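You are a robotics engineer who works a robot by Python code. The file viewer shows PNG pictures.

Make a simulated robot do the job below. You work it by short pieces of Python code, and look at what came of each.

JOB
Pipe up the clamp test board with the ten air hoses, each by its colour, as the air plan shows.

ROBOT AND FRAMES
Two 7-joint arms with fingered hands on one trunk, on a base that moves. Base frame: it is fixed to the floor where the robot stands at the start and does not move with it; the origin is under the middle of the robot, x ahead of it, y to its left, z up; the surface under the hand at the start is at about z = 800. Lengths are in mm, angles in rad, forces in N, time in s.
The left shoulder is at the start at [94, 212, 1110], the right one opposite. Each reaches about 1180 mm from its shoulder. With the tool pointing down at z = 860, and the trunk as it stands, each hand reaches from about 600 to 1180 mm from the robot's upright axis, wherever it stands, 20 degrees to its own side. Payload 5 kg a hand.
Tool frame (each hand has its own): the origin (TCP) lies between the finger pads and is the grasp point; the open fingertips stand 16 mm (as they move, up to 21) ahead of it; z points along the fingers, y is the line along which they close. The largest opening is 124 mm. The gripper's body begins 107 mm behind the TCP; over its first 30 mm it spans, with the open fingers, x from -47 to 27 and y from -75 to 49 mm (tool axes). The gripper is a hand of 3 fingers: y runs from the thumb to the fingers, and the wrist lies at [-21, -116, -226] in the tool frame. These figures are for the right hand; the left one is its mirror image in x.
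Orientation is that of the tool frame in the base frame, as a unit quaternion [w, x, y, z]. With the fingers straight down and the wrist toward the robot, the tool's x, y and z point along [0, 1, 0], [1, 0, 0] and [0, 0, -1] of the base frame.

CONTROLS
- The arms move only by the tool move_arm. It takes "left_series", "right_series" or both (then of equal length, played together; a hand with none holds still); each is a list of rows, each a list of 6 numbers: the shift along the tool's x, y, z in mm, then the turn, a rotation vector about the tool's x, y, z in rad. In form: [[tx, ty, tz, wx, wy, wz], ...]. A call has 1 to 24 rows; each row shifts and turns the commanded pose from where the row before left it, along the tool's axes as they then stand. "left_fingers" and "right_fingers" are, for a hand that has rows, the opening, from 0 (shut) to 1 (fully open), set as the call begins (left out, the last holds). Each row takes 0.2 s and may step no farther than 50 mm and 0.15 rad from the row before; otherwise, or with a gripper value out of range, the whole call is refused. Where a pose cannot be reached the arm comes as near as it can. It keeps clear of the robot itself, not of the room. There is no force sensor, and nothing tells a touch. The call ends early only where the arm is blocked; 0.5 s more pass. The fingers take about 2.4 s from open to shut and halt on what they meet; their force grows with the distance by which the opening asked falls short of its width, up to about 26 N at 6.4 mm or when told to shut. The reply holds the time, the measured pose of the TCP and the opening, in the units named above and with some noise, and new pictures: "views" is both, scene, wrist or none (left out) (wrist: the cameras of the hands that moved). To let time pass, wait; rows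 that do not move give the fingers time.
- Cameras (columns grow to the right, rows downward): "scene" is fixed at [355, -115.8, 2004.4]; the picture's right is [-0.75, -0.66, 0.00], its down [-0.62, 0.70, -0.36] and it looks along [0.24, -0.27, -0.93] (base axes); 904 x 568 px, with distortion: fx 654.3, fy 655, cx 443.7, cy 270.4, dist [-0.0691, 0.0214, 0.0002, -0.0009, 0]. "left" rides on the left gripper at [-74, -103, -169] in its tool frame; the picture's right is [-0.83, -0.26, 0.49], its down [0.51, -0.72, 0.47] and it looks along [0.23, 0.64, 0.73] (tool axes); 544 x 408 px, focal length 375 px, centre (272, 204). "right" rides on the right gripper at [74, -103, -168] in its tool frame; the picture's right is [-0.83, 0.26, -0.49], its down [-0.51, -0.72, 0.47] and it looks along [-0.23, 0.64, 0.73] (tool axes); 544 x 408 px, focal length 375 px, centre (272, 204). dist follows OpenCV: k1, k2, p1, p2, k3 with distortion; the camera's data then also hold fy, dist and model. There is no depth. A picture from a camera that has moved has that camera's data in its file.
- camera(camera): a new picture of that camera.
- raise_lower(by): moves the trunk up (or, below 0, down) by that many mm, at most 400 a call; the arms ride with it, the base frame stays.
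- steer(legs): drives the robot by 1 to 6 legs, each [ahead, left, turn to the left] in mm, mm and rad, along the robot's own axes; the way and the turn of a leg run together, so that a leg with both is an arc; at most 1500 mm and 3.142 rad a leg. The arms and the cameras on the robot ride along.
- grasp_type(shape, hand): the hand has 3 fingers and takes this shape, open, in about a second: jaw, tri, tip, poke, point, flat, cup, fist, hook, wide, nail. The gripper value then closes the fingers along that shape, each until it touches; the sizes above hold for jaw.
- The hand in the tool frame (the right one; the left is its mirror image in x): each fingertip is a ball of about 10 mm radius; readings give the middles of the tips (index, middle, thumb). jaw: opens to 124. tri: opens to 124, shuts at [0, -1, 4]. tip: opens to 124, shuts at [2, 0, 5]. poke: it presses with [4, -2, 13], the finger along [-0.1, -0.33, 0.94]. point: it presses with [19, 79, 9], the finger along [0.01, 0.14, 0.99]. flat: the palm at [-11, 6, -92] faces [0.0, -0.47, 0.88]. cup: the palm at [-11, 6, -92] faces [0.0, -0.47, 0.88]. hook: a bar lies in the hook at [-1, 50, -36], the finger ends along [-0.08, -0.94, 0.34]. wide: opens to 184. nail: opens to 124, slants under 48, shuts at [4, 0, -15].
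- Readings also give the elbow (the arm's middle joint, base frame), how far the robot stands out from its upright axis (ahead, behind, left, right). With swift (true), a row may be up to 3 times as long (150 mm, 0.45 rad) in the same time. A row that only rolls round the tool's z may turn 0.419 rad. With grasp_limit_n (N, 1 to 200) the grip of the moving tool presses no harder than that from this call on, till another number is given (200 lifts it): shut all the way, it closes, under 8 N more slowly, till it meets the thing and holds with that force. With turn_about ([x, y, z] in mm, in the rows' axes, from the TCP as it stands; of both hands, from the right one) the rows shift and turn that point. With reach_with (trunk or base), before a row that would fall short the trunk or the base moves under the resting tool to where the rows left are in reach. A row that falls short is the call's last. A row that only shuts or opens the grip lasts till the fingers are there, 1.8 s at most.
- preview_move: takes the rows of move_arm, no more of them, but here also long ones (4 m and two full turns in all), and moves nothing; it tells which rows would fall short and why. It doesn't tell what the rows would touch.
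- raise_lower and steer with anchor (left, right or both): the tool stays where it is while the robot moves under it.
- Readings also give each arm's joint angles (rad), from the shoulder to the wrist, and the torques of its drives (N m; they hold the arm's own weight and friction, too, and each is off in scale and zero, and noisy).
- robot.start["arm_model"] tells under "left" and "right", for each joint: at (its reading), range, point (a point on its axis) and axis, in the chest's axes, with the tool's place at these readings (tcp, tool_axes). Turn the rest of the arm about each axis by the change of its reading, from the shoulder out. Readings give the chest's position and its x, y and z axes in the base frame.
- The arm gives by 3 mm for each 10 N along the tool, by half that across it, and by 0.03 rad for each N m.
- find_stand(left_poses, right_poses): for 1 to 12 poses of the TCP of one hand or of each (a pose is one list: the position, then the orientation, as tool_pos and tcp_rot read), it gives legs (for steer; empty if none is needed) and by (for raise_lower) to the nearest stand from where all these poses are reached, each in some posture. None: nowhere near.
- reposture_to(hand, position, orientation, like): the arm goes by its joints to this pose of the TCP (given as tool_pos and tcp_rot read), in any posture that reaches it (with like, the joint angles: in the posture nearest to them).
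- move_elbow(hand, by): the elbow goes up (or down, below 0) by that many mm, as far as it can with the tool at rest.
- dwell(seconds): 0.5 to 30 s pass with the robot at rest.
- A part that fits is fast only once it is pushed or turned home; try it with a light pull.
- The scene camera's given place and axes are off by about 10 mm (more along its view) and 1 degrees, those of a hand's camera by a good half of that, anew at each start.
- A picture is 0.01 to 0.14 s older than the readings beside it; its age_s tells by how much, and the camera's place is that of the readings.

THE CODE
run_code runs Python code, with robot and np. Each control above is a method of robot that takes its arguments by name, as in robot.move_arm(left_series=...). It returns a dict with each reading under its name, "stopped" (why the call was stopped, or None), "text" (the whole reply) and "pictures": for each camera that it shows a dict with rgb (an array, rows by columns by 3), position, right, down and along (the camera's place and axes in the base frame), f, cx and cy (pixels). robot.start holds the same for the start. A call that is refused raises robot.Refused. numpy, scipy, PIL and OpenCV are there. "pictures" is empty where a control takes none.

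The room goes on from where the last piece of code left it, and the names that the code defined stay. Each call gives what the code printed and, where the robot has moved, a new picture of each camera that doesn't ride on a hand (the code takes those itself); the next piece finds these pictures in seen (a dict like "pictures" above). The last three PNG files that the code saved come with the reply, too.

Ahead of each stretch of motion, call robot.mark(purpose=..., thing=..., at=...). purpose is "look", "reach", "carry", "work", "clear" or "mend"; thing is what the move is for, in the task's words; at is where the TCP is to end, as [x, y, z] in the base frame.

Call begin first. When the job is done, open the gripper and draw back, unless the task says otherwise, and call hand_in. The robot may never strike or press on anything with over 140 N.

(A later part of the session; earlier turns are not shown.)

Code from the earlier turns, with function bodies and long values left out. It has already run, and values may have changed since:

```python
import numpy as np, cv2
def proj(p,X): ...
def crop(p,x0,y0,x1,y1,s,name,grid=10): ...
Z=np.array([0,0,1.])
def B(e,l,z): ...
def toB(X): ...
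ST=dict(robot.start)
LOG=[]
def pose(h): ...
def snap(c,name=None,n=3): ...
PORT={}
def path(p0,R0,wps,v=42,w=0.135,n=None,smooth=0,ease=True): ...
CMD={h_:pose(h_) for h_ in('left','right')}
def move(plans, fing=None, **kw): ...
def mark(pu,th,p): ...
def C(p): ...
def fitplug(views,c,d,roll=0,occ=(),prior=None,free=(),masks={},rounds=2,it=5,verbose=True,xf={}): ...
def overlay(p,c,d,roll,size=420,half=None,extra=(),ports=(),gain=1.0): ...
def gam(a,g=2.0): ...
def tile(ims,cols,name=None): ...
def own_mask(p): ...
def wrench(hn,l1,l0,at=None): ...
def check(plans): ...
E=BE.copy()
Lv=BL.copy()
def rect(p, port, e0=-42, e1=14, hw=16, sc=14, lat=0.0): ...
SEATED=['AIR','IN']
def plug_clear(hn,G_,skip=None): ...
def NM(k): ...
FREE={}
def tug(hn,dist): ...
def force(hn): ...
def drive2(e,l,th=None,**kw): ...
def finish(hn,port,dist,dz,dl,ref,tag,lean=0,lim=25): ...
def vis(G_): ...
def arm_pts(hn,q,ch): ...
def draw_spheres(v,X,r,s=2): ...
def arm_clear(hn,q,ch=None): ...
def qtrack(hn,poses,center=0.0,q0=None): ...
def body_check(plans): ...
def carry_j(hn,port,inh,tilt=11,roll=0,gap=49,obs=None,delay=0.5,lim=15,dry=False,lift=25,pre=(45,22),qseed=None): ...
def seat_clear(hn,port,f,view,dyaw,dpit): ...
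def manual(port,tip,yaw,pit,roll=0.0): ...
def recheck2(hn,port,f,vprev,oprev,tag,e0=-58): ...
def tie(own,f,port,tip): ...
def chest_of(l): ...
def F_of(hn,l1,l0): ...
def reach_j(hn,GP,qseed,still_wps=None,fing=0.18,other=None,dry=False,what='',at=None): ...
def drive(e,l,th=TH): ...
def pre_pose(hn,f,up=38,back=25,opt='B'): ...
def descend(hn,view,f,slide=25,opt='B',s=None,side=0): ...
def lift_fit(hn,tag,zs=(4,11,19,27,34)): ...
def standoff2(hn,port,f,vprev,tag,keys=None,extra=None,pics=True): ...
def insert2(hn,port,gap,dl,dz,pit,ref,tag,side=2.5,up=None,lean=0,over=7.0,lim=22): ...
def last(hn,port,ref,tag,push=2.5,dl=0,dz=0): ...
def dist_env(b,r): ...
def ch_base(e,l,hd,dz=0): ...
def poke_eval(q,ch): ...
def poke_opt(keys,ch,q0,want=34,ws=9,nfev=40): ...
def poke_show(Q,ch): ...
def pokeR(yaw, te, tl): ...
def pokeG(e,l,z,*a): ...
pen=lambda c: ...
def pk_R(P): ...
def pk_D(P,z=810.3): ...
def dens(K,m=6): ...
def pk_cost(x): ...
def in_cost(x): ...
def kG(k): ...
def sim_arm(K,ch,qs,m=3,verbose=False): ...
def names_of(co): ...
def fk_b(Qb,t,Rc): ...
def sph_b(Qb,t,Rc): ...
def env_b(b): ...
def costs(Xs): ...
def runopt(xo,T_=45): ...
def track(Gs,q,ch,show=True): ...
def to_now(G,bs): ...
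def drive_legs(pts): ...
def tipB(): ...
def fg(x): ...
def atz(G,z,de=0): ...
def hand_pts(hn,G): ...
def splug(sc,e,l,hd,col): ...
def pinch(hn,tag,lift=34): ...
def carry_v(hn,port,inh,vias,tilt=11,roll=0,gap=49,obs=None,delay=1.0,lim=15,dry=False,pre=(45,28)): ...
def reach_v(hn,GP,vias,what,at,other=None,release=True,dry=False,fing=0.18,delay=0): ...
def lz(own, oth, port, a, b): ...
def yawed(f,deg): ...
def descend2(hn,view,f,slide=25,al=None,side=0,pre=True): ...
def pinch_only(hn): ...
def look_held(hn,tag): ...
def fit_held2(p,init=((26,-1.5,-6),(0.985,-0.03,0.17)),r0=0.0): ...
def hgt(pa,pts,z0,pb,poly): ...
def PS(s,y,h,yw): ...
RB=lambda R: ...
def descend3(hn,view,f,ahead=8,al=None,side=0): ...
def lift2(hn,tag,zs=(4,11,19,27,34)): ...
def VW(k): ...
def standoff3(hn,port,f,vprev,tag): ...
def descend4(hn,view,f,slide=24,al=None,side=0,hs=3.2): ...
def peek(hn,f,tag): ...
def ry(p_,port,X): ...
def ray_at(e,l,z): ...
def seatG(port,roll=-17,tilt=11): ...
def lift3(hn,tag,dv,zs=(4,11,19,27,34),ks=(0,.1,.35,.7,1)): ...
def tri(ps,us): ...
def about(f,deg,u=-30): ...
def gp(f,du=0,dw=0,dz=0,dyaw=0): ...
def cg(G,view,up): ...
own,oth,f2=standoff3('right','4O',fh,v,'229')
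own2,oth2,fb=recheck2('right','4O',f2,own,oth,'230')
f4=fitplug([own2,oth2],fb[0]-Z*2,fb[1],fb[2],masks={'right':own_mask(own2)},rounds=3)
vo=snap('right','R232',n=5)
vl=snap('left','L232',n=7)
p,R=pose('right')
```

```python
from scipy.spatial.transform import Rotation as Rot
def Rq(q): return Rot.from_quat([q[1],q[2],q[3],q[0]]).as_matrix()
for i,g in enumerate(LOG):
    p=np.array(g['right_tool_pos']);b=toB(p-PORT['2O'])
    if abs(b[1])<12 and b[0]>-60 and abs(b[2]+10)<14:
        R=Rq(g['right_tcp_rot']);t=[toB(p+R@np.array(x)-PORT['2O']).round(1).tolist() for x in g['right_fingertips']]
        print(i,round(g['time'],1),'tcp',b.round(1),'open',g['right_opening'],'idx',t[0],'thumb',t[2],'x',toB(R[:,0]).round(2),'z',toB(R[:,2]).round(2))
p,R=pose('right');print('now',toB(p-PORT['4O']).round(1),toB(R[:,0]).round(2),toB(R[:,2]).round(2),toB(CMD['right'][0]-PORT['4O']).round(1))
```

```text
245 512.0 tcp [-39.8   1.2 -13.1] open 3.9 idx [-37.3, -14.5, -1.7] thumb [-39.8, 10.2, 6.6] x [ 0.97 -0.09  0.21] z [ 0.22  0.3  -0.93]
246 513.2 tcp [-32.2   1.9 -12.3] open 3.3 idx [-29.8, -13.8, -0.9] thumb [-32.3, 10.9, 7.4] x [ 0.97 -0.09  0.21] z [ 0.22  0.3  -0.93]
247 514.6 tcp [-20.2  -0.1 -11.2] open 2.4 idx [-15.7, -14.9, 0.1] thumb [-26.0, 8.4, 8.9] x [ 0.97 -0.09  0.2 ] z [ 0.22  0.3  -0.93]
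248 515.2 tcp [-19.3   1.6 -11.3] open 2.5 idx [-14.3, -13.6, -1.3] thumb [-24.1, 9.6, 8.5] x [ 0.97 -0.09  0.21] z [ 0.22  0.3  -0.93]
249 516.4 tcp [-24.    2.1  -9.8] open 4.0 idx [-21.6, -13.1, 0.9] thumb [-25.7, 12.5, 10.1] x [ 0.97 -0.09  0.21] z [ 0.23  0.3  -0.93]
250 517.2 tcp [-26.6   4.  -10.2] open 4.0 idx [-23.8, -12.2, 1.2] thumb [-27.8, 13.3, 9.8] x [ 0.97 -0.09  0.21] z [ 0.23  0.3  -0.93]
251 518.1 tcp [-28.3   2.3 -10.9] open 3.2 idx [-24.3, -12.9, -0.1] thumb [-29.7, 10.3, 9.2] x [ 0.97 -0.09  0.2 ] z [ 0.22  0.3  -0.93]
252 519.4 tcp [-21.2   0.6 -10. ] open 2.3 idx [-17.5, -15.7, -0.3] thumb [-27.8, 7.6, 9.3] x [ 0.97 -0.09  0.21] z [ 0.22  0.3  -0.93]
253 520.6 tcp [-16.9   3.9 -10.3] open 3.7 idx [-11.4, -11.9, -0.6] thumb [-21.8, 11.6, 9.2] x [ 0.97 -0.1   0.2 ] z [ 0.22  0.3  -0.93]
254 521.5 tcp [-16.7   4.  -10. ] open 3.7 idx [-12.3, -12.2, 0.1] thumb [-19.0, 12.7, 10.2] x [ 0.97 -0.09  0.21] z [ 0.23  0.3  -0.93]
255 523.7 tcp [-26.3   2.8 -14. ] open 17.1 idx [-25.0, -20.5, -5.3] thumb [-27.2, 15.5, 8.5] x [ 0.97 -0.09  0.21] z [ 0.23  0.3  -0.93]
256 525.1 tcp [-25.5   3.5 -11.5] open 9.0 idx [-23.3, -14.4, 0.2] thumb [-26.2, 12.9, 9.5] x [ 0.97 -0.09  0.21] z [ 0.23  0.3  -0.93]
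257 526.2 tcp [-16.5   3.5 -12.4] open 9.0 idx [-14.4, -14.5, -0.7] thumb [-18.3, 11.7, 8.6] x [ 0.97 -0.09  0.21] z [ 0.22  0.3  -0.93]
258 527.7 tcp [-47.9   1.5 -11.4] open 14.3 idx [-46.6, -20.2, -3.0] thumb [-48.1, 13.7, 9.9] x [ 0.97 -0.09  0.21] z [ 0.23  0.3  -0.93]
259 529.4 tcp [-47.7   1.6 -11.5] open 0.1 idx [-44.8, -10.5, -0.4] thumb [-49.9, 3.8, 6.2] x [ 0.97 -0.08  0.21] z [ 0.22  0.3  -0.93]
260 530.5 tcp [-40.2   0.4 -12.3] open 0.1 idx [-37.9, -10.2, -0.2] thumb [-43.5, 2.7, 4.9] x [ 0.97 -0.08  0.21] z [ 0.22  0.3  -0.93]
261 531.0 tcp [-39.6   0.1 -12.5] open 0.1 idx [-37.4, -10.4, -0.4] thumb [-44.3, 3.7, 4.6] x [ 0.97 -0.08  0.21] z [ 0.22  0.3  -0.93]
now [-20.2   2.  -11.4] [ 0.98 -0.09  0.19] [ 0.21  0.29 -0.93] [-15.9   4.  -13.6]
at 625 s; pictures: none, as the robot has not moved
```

```python
p,R=CMD['right'];P4=PORT['4O']
mark('mend','black hose plug in VALVE 4 OPEN, to push it home from behind',P4+B(-48,1.5,-11.4))
a=p-E*5.5-Lv*1.8;t=P4+B(-49.8,1.2,-13.2)
move({'right':[(a,R),(a,R),(a,R),(a,R),(a+(t-a)*.3,R),(a+(t-a)*.7,R),(t,R)]},{'right':0.12});FREE['right']=LOG[-1]
def tips4():
    p,R=pose('right');print('tcp',toB(p-P4).round(1),[toB(p+R@np.array(t)-P4).round(1) for t in np.array(ST['right_fingertips'])[[0,2]]])
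def both4(tag):
    vo=snap('right','R'+tag,n=5);vo['dv']=own['dv'].copy();vl=snap('left','L'+tag,n=7);vl['dv']=oth2['dv'].copy()
    tile([rect(vo,'4O',-65,12,20,16),rect(vl,'4O',-65,12,20,16)],1);return vo,vl
tips4();vo,vl=both4('233')
```

```text
right t 627.0 B [ 738.6 -300.4  924.2] open 15.0 tips [4.9, 16.8, -13.4] [3.2, -18.2, -16.0] q [2.271, 0.925, -2.087, 1.66, -1.827, 1.349, -0.674] elb [ 324. -491. 1306.]
   err [-0.7  0.3  2. ] [-7. -4.  3.]
tcp [-50.5   1.5 -11.2] [array([-48.8, -18.9,  -2.9]), array([-50.4,  13.8,   9.9])]
at 627 s; pictures: scene, i326.png
```

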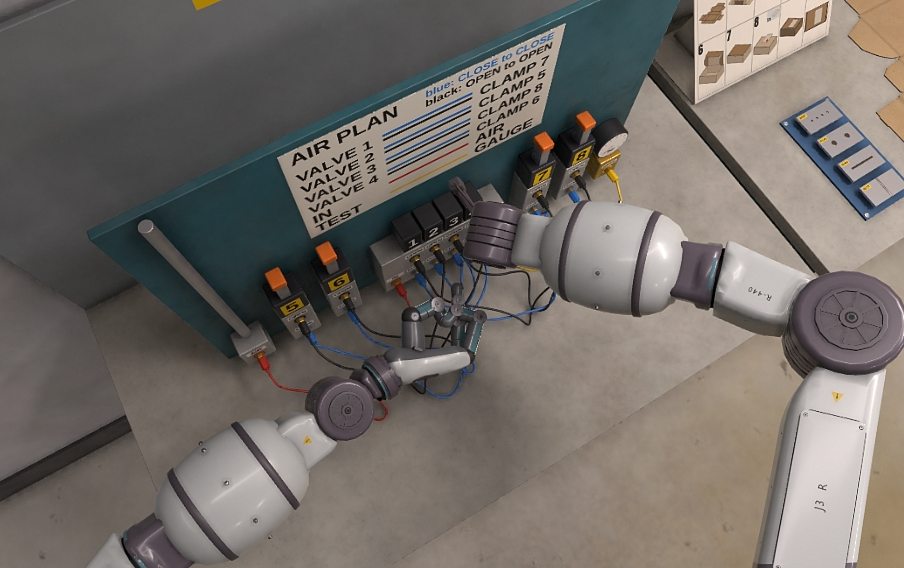

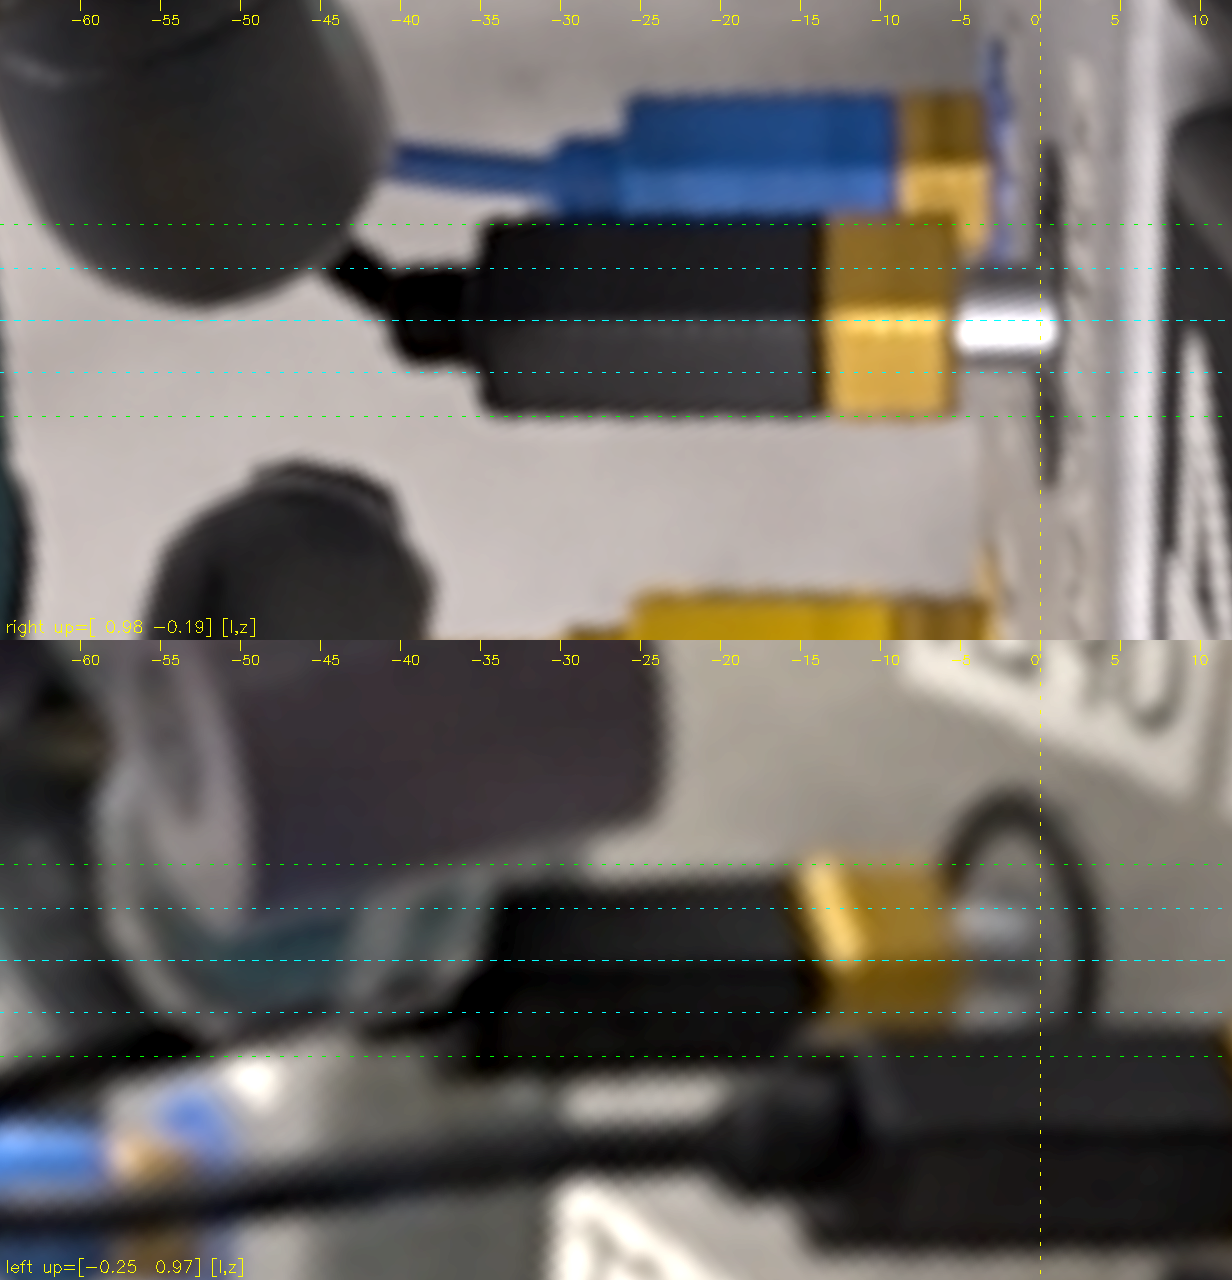

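```python
p,R=CMD['right']
move({'right':[(p+E*1.0,R),(p+E*1.5,R)]+[(p+E*1.5,R)]*3},{'right':0},grasp_limit_n=18);tips4();wrench('right',LOG[-1],FREE['right']);FREE['right']=LOG[-1]
mark('work','black hose plug into VALVE 4 OPEN',P4+B(-39.8,1,-11.5))
p,R=CMD['right'];move({'right':[(p+E*d+Z*0.05*d,R) for d in (3.5,7,10,12.5)]});tips4();wrench('right',LOG[-1],FREE['right'])
vo,vl=both4('234')
```

```text
right t 628.5 B [ 739.9 -300.   924.8] open 0.3 tips [6.5, 10.2, -14.6] [1.8, -8.6, -16.7] q [2.269, 0.92, -2.086, 1.653, -1.824, 1.351, -0.677] elb [ 325. -485. 1307.]
   err [-0.8  0.7  2.6] [-7. -3. -1.]
tcp [-49.1   1.9 -10.6] [array([-46.1, -12.7,   1.1]), array([-50.7,   5. ,   7.9])]
hand pushes with [ 3.2 -0.5 -0.5] res [-0.1  0.2 -0.   0.8  0.1  0.1  1. ] | full [ 6.2 -0.7 -0.8] [ 0.04  0.69 -0.05]
right t 629.8 B [ 748.7 -300.8  925.4] open 0.3 tips [5.8, 8.0, -14.7] [0.3, -9.2, -15.7] q [2.26, 0.906, -2.079, 1.62, -1.817, 1.347, -0.691] elb [ 330. -485. 1307.]
   err [-4.5 -0.1  2.5] [-7. -1. -1.]
tcp [-40.3   1.1 -10. ] [array([-37.9, -11.3,   2.3]), array([-43.1,   5.2,   7.5])]
hand pushes with [12.8  0.2  0.5] res [-0.3 -1.   0.2 -0.4 -0.6  0.3 -0.9] | full [ 8.9 -1.3  1.4] [ 0.54 -0.84  0.23]
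at 630 s; pictures: scene, i327.png
```

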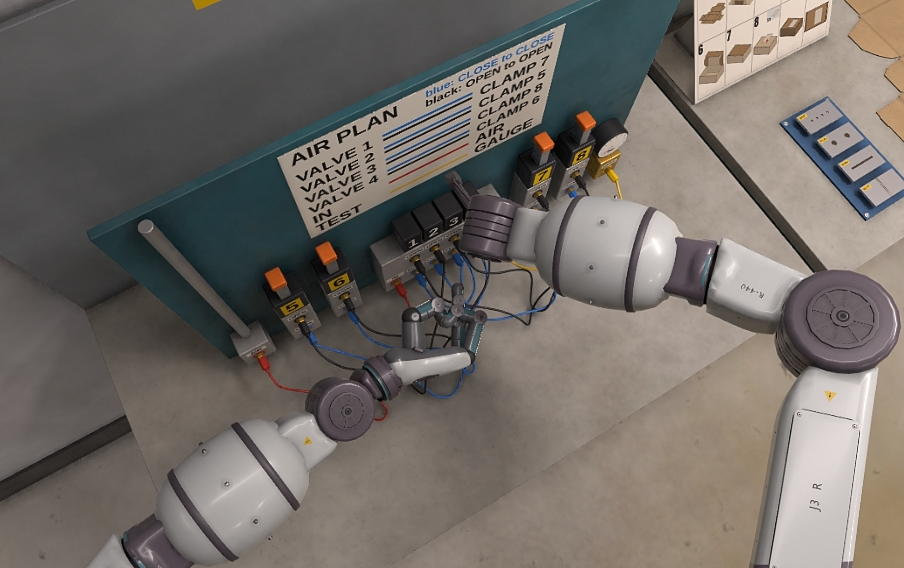

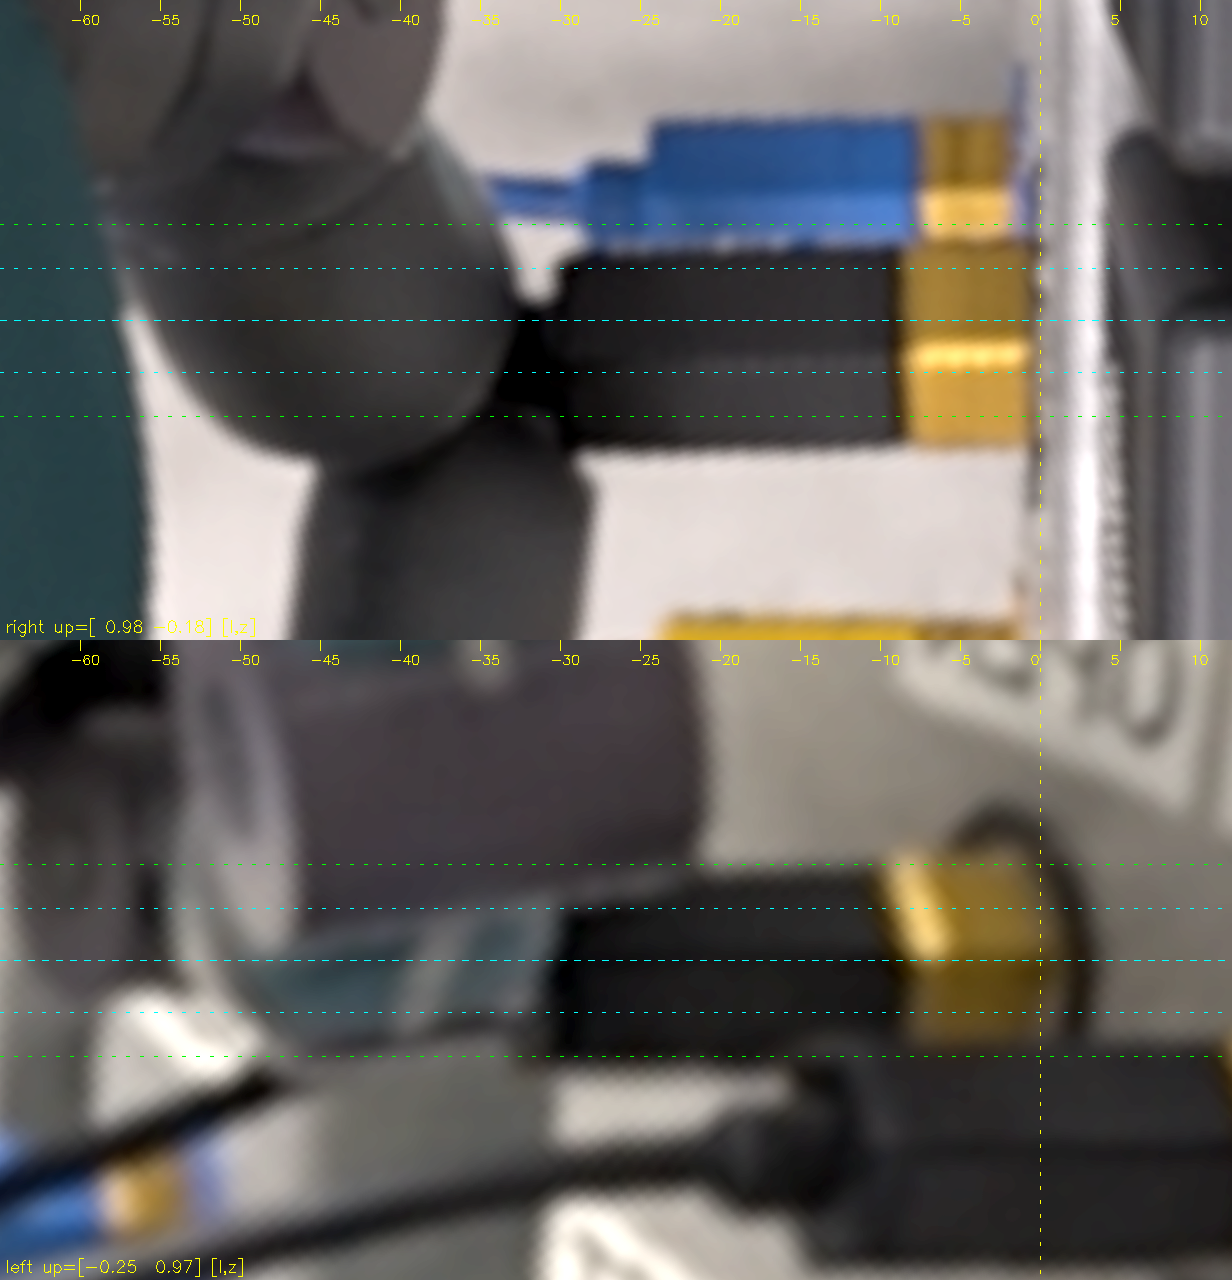

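```python
p,R=CMD['right'];move({'right':[(p+E*1.7,R),(p+E*3.0,R)]});tips4();wrench('right',LOG[-1],FREE['right'])
va=snap('right','R235',n=5);va['dv']=own['dv'].copy()
F=force('right');print(F)
if F[0]>15:
    tug('right',F[0]*0.42+4.0);tips4()
vb=snap('right','R236',n=5);vb['dv']=own['dv'].copy()
tile([rect(va,'4O',-55,12,16,18),rect(vb,'4O',-55,12,16,18)],1)
```

```text
right t 630.4 B [ 748.6 -301.   925.3] open 0.3 tips [6.3, 9.1, -15.4] [0.3, -9.2, -15.7] q [2.258, 0.902, -2.079, 1.616, -1.815, 1.347, -0.695] elb [ 334. -483. 1304.]
   err [-7.7 -0.2  2.4] [-7. -1. -1.]
tcp [-40.5   1.  -10.1] [array([-37.8, -12.8,   2.6]), array([-43.3,   5.1,   7.4])]
hand pushes with [21.2 -0.6  1.1] res [-0.6 -1.5  0.4 -0.3 -1.5  0.4 -2. ] | full [16.  -3.1  2.6] [ 0.99 -1.    0.26]
[21.2  -0.55  1.07]
right t 631.4 B [ 745.7 -299.8  924.7] open 0.3 tips [7.9, 8.4, -15.2] [1.7, -8.5, -15.1] q [2.264, 0.916, -2.075, 1.637, -1.822, 1.354, -0.686] elb [ 330. -489. 1303.]
   err [2.3 0.9 1.8] [-7. -3. -1.]
hand pushes with [-4.7  0.3  2.5] res [-0.4 -1.   0.3 -0.7 -0.3  0.3 -0.7] | full [-9.6 -1.2  3.4] [ 0.5  -1.11  0.3 ]
tcp [-43.4   2.1 -10.7] [array([-39.1, -11.1,   2.4]), array([-44.7,   5.6,   6.3])]
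at 631 s; pictures: scene, i328.png
```

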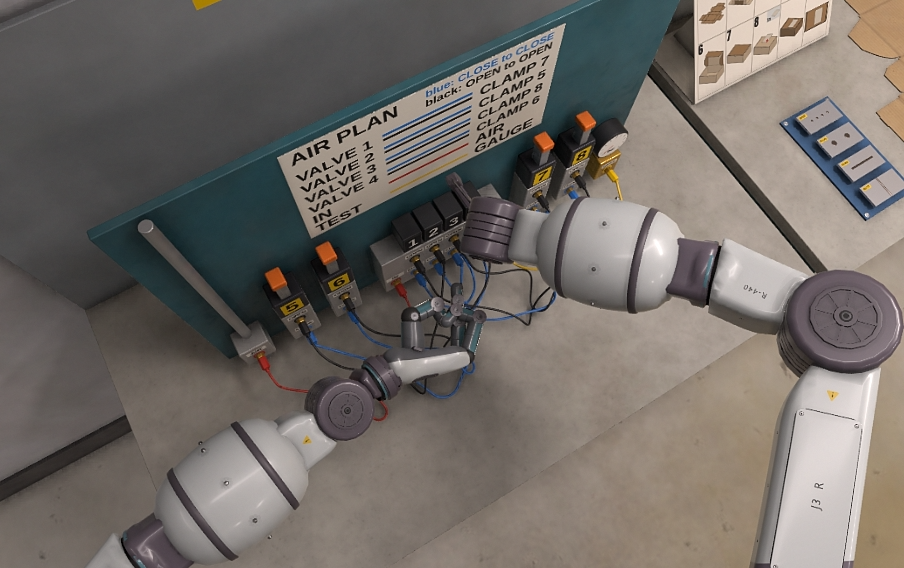

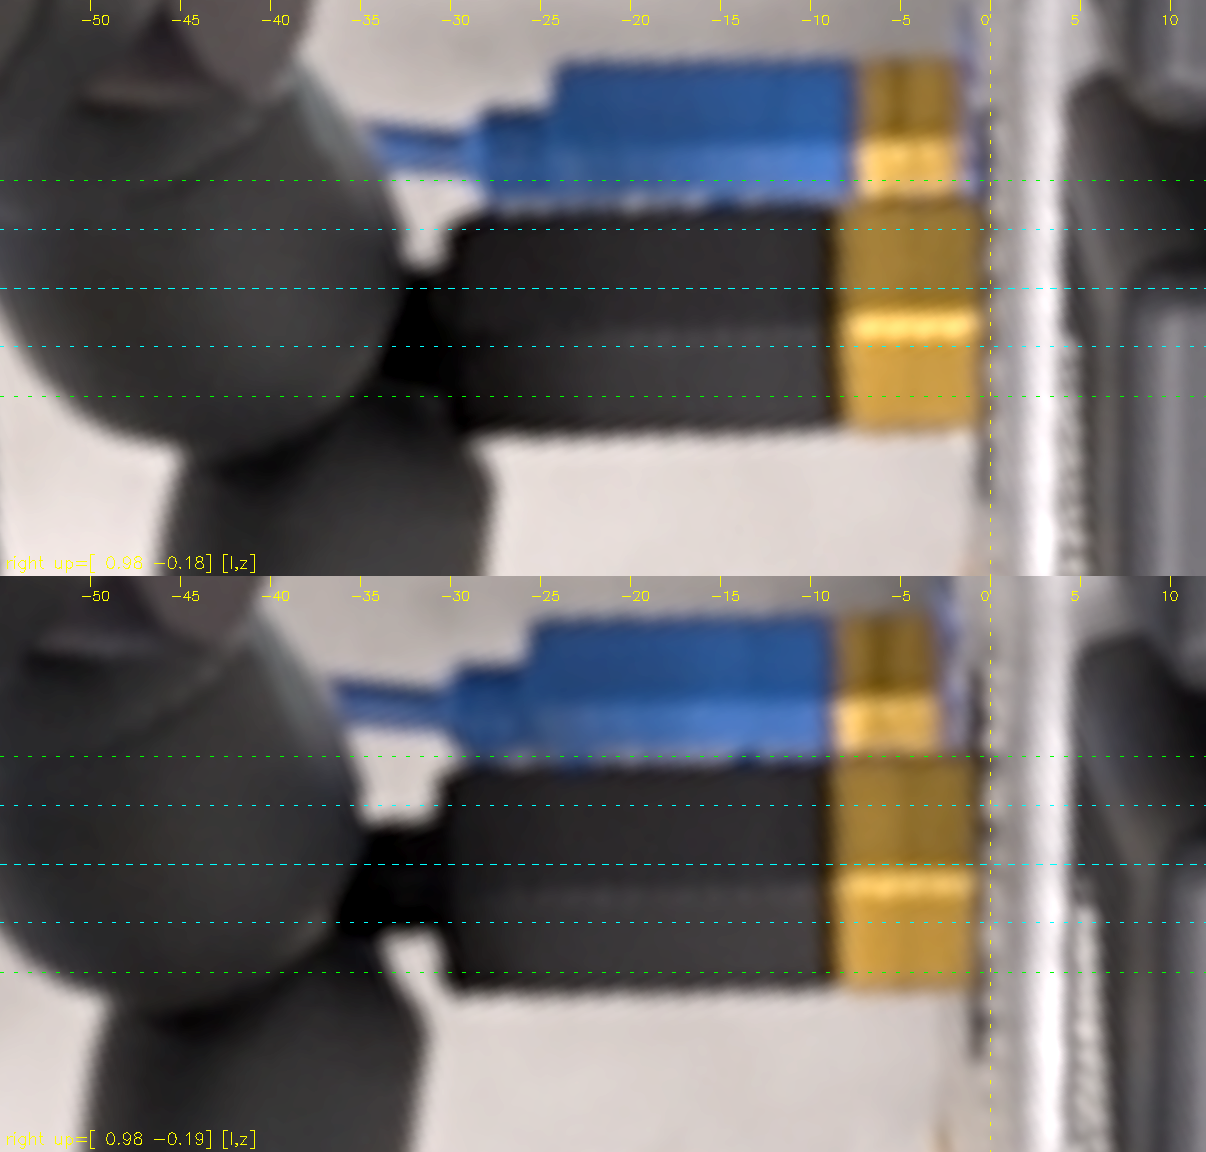

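```python
SEATED.append('4O')
p,R=CMD['right'];zt=R[:,2]
r1=[(p,R),(p,R),(p-zt*12-E*2,R),(p-zt*30-E*10,R),(p-zt*45-E*35+Z*10,R)]
GE=(B(540,-420,1060),R);GLe=(B(530,60,1090),CMD['left'][1])
r2=path(*r1[-1],[GE],v=40,w=0.12);l2=path(*CMD['left'],[GLe],v=42,w=0.12)
n=len(r1);plans={'right':r1+r2,'left':[CMD['left']]*n+l2}
check(plans);body_check(plans);print([toB(g[0]).round() for g in r1],len(r2),len(l2),[round(float(plug_clear('right',g)[0])) for g in r1])
```

```text
right: n 12 board 33@0 table 123@0 | left: n 13 board 119@0 table 200@0 | hands 50@0 | every row is in reach
right arm: board 90@1 table 303 | left arm: board 147@4 table 244 | arms apart 50@0
[array([ 743., -301.,  923.]), array([ 743., -301.,  923.]), array([ 739., -304.,  934.]), array([ 727., -310.,  951.]), array([ 699., -314.,  975.])] 7 8 [7, 7, 14, 33, 69]
at 631 s; pictures: scene
```

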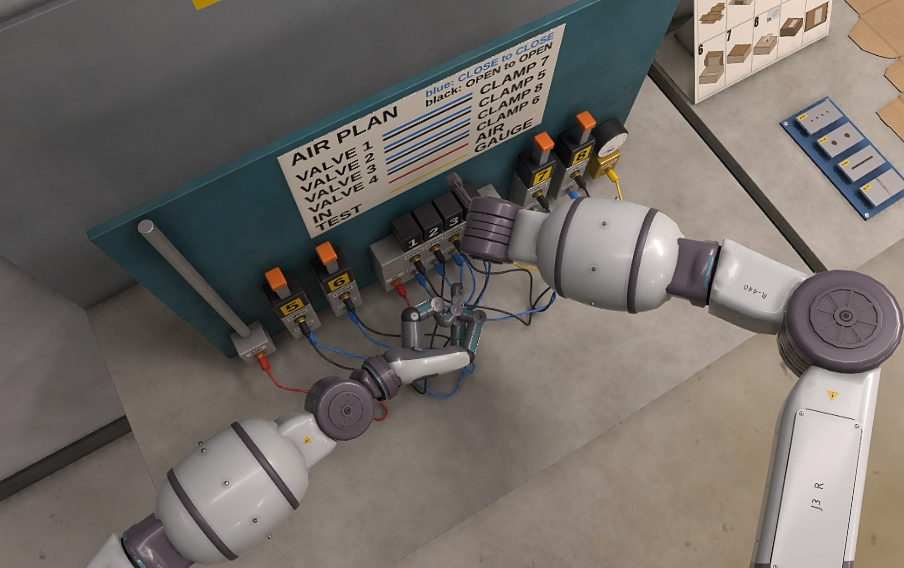

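```python
mark('clear','black hose plug in VALVE 4 OPEN',GE[0])
move({'right':r1},{'right':0.18})
vr=snap('right','R237',n=7);vl=snap('left','L237',n=7)
tile([gam(crop(vr,0,0,544,408,2,None,20),1.3),gam(crop(vl,330,100,544,400,3,None,20),1.3)],2)
def vis(p,port):
    u=proj(C(p),PORT[port])[0];return 10<u[0]<534 and 10<u[1]<398
ims=[]
for k in PORT:
    if vis(vr,k):
        a=rect(vr,k,-45,12,14,10);cv2.putText(a,k,(10,60),0,1.0,(255,0,255),2);ims.append(a)
tile(ims,3)
```

```text
right t 634.2 B [ 700.  -311.2  979.1] open 20.8 tips [5.0, 20.5, -13.4] [3.1, -22.5, -16.0] q [2.337, 1.021, -2.061, 1.78, -1.82, 1.442, -0.681] elb [ 281. -520. 1322.]
   err [1.  3.1 4.4] [-7. -2.  1.]
at 634 s; pictures: scene, i329.png, i330.png
```

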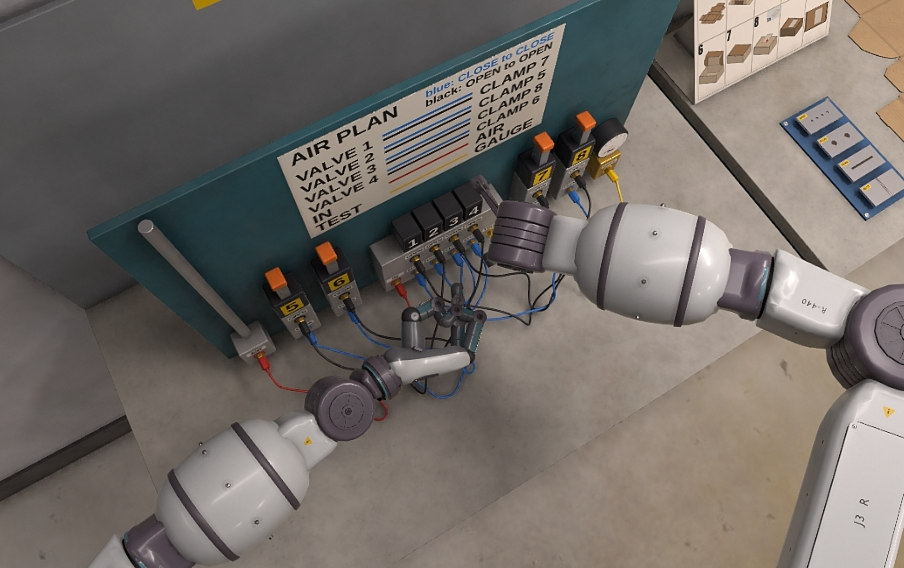

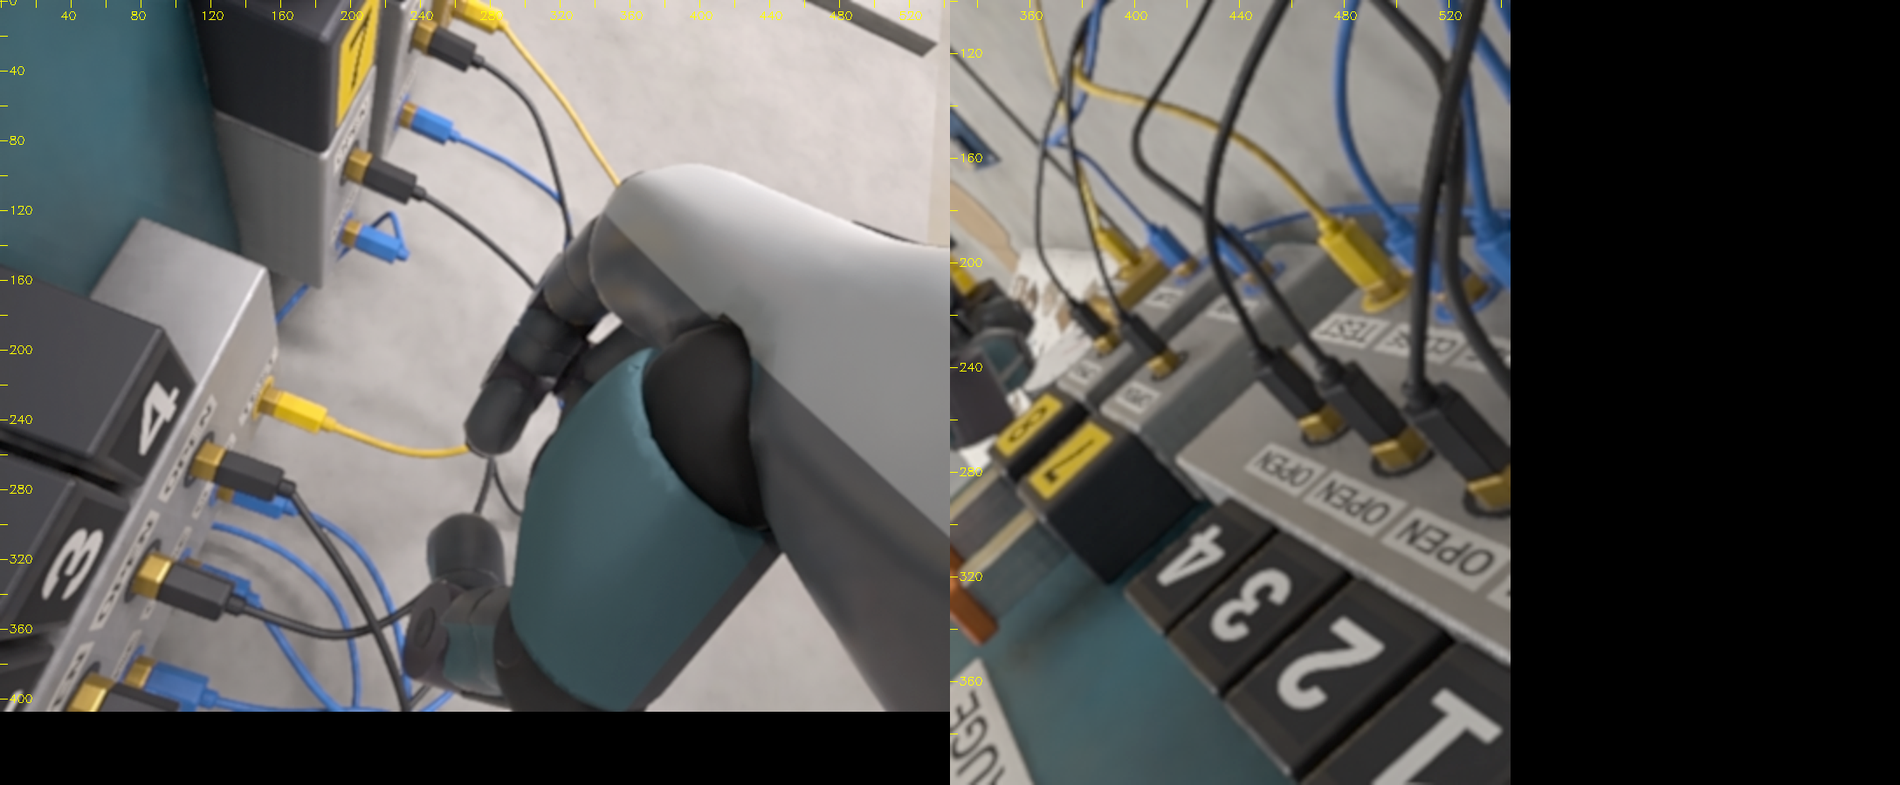

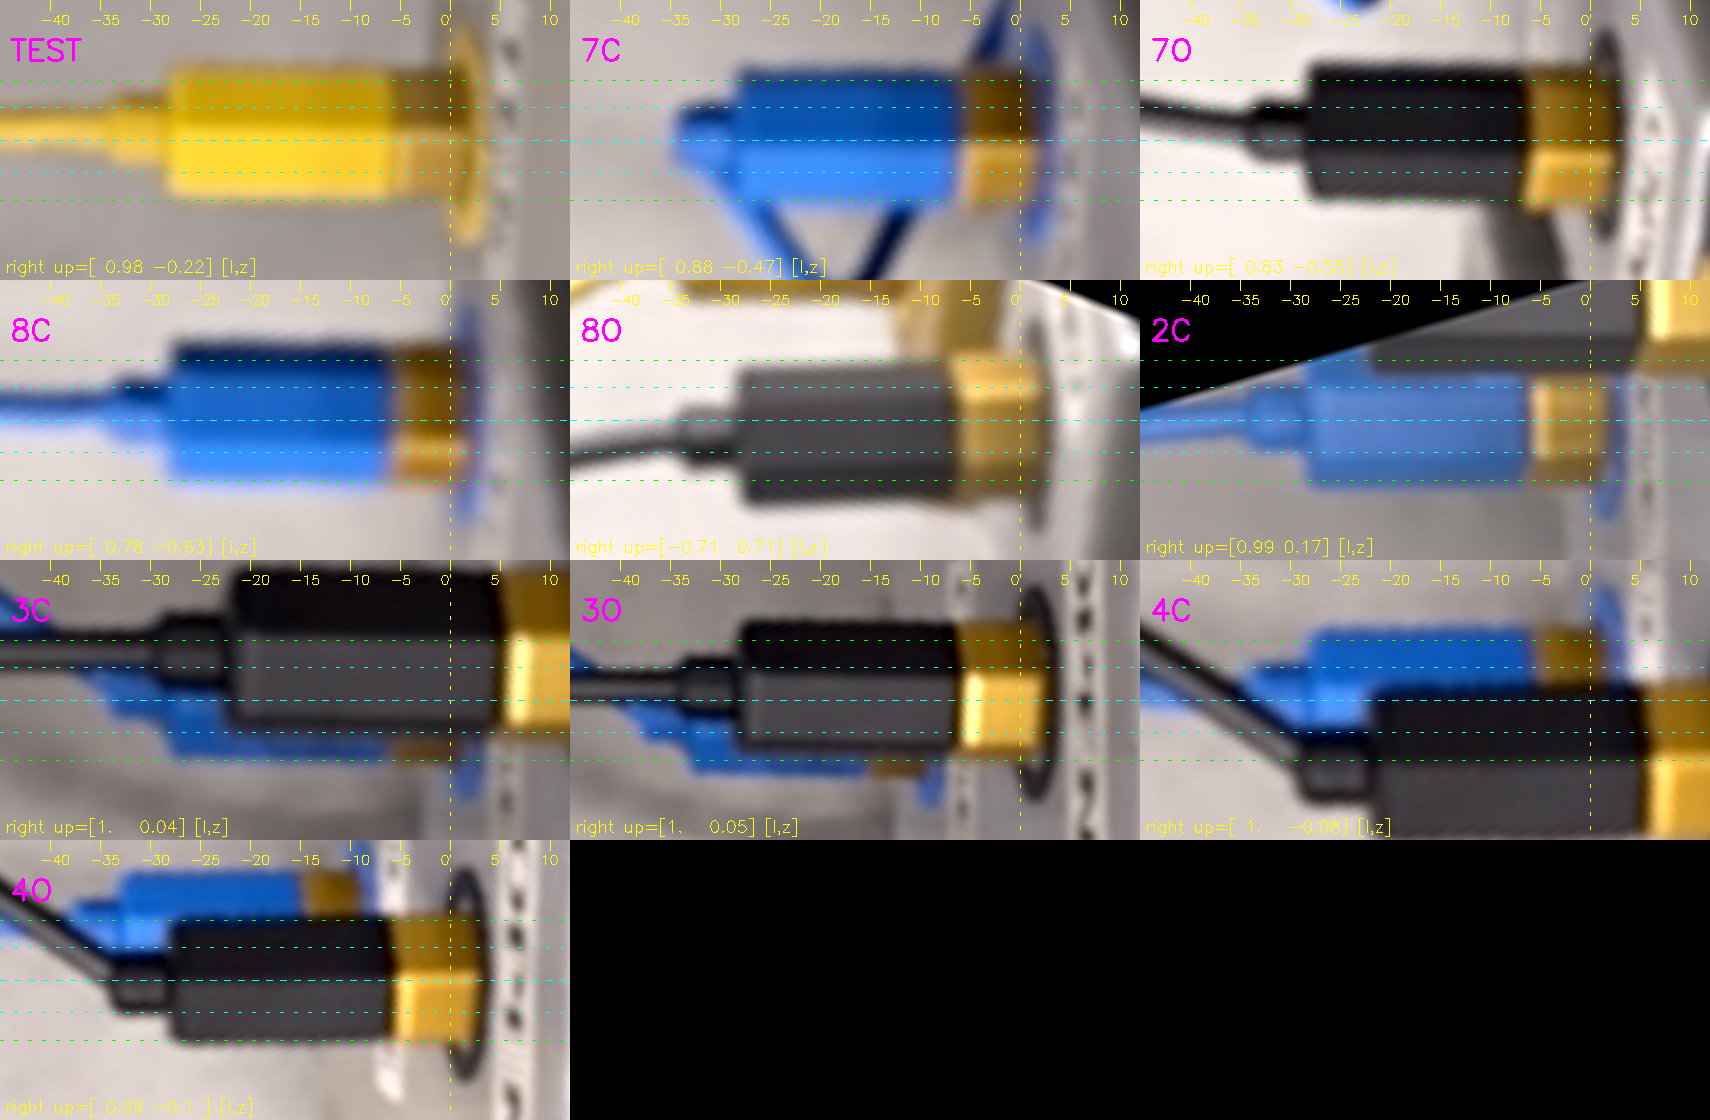

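```python
GE=(B(500,-440,1060),CMD['right'][1]);GLe=(B(500,100,1090),CMD['left'][1])
plans={'right':path(*CMD['right'],[GE],v=32,w=0.12),'left':path(*CMD['left'],[GLe],v=42,w=0.12)}
if check(plans):
    body_check(plans);mark('clear','both hands away from the board',GE[0]);move(plans,{'right':1.0,'left':1.0})
sc=snap('scene','238',n=9);vr=snap('right','R238',n=7);vl=snap('left','L238',n=7)
tile([gam(crop(sc,215,100,665,440,4,None,0),1.35)],1)
tile([gam(crop(vr,0,0,544,408,2,None,20),1.3),gam(crop(vl,0,0,544,408,2,None,20),1.3)],2)
ims=[]
for k in PORT:
    a=rect(sc,k,-48,12,14,6);cv2.putText(a,k,(10,50),0,0.7,(255,0,255),2);ims.append(a)
tile(ims,5)
```

```text
right: n 9 board 94@0 table 181@0 | left: n 9 board 128@0 table 202@0 | hands 92@0 | every row is in reach
right arm: board 149@0 table 361 | left arm: board 159@0 table 246 | arms apart 92@0
right t 637.1 B [ 501.  -440.9 1062.8] open 119.6 tips [0.2, 67.0, 4.2] [0.3, -73.2, 2.1] q [2.536, 1.576, -1.962, 2.149, -1.885, 1.721, -0.927] elb [  48. -605. 1258.]
   err [ 1.  -0.9  2.8] [-7. -2.  1.]
left t 637.1 B [ 499.   101.2 1091. ] open 0.0 tips [-5.1, 0.7, 4.0] [-8.2, -3.9, -49.7] q [1.679, 1.192, -1.491, 2.363, -0.621, 0.262, 0.099] elb [ 215.  728. 1188.]
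   err [-1.   1.2  1. ] [2. 1. 0.]
at 637 s; pictures: scene, i331.png, i332.png, i333.png
```

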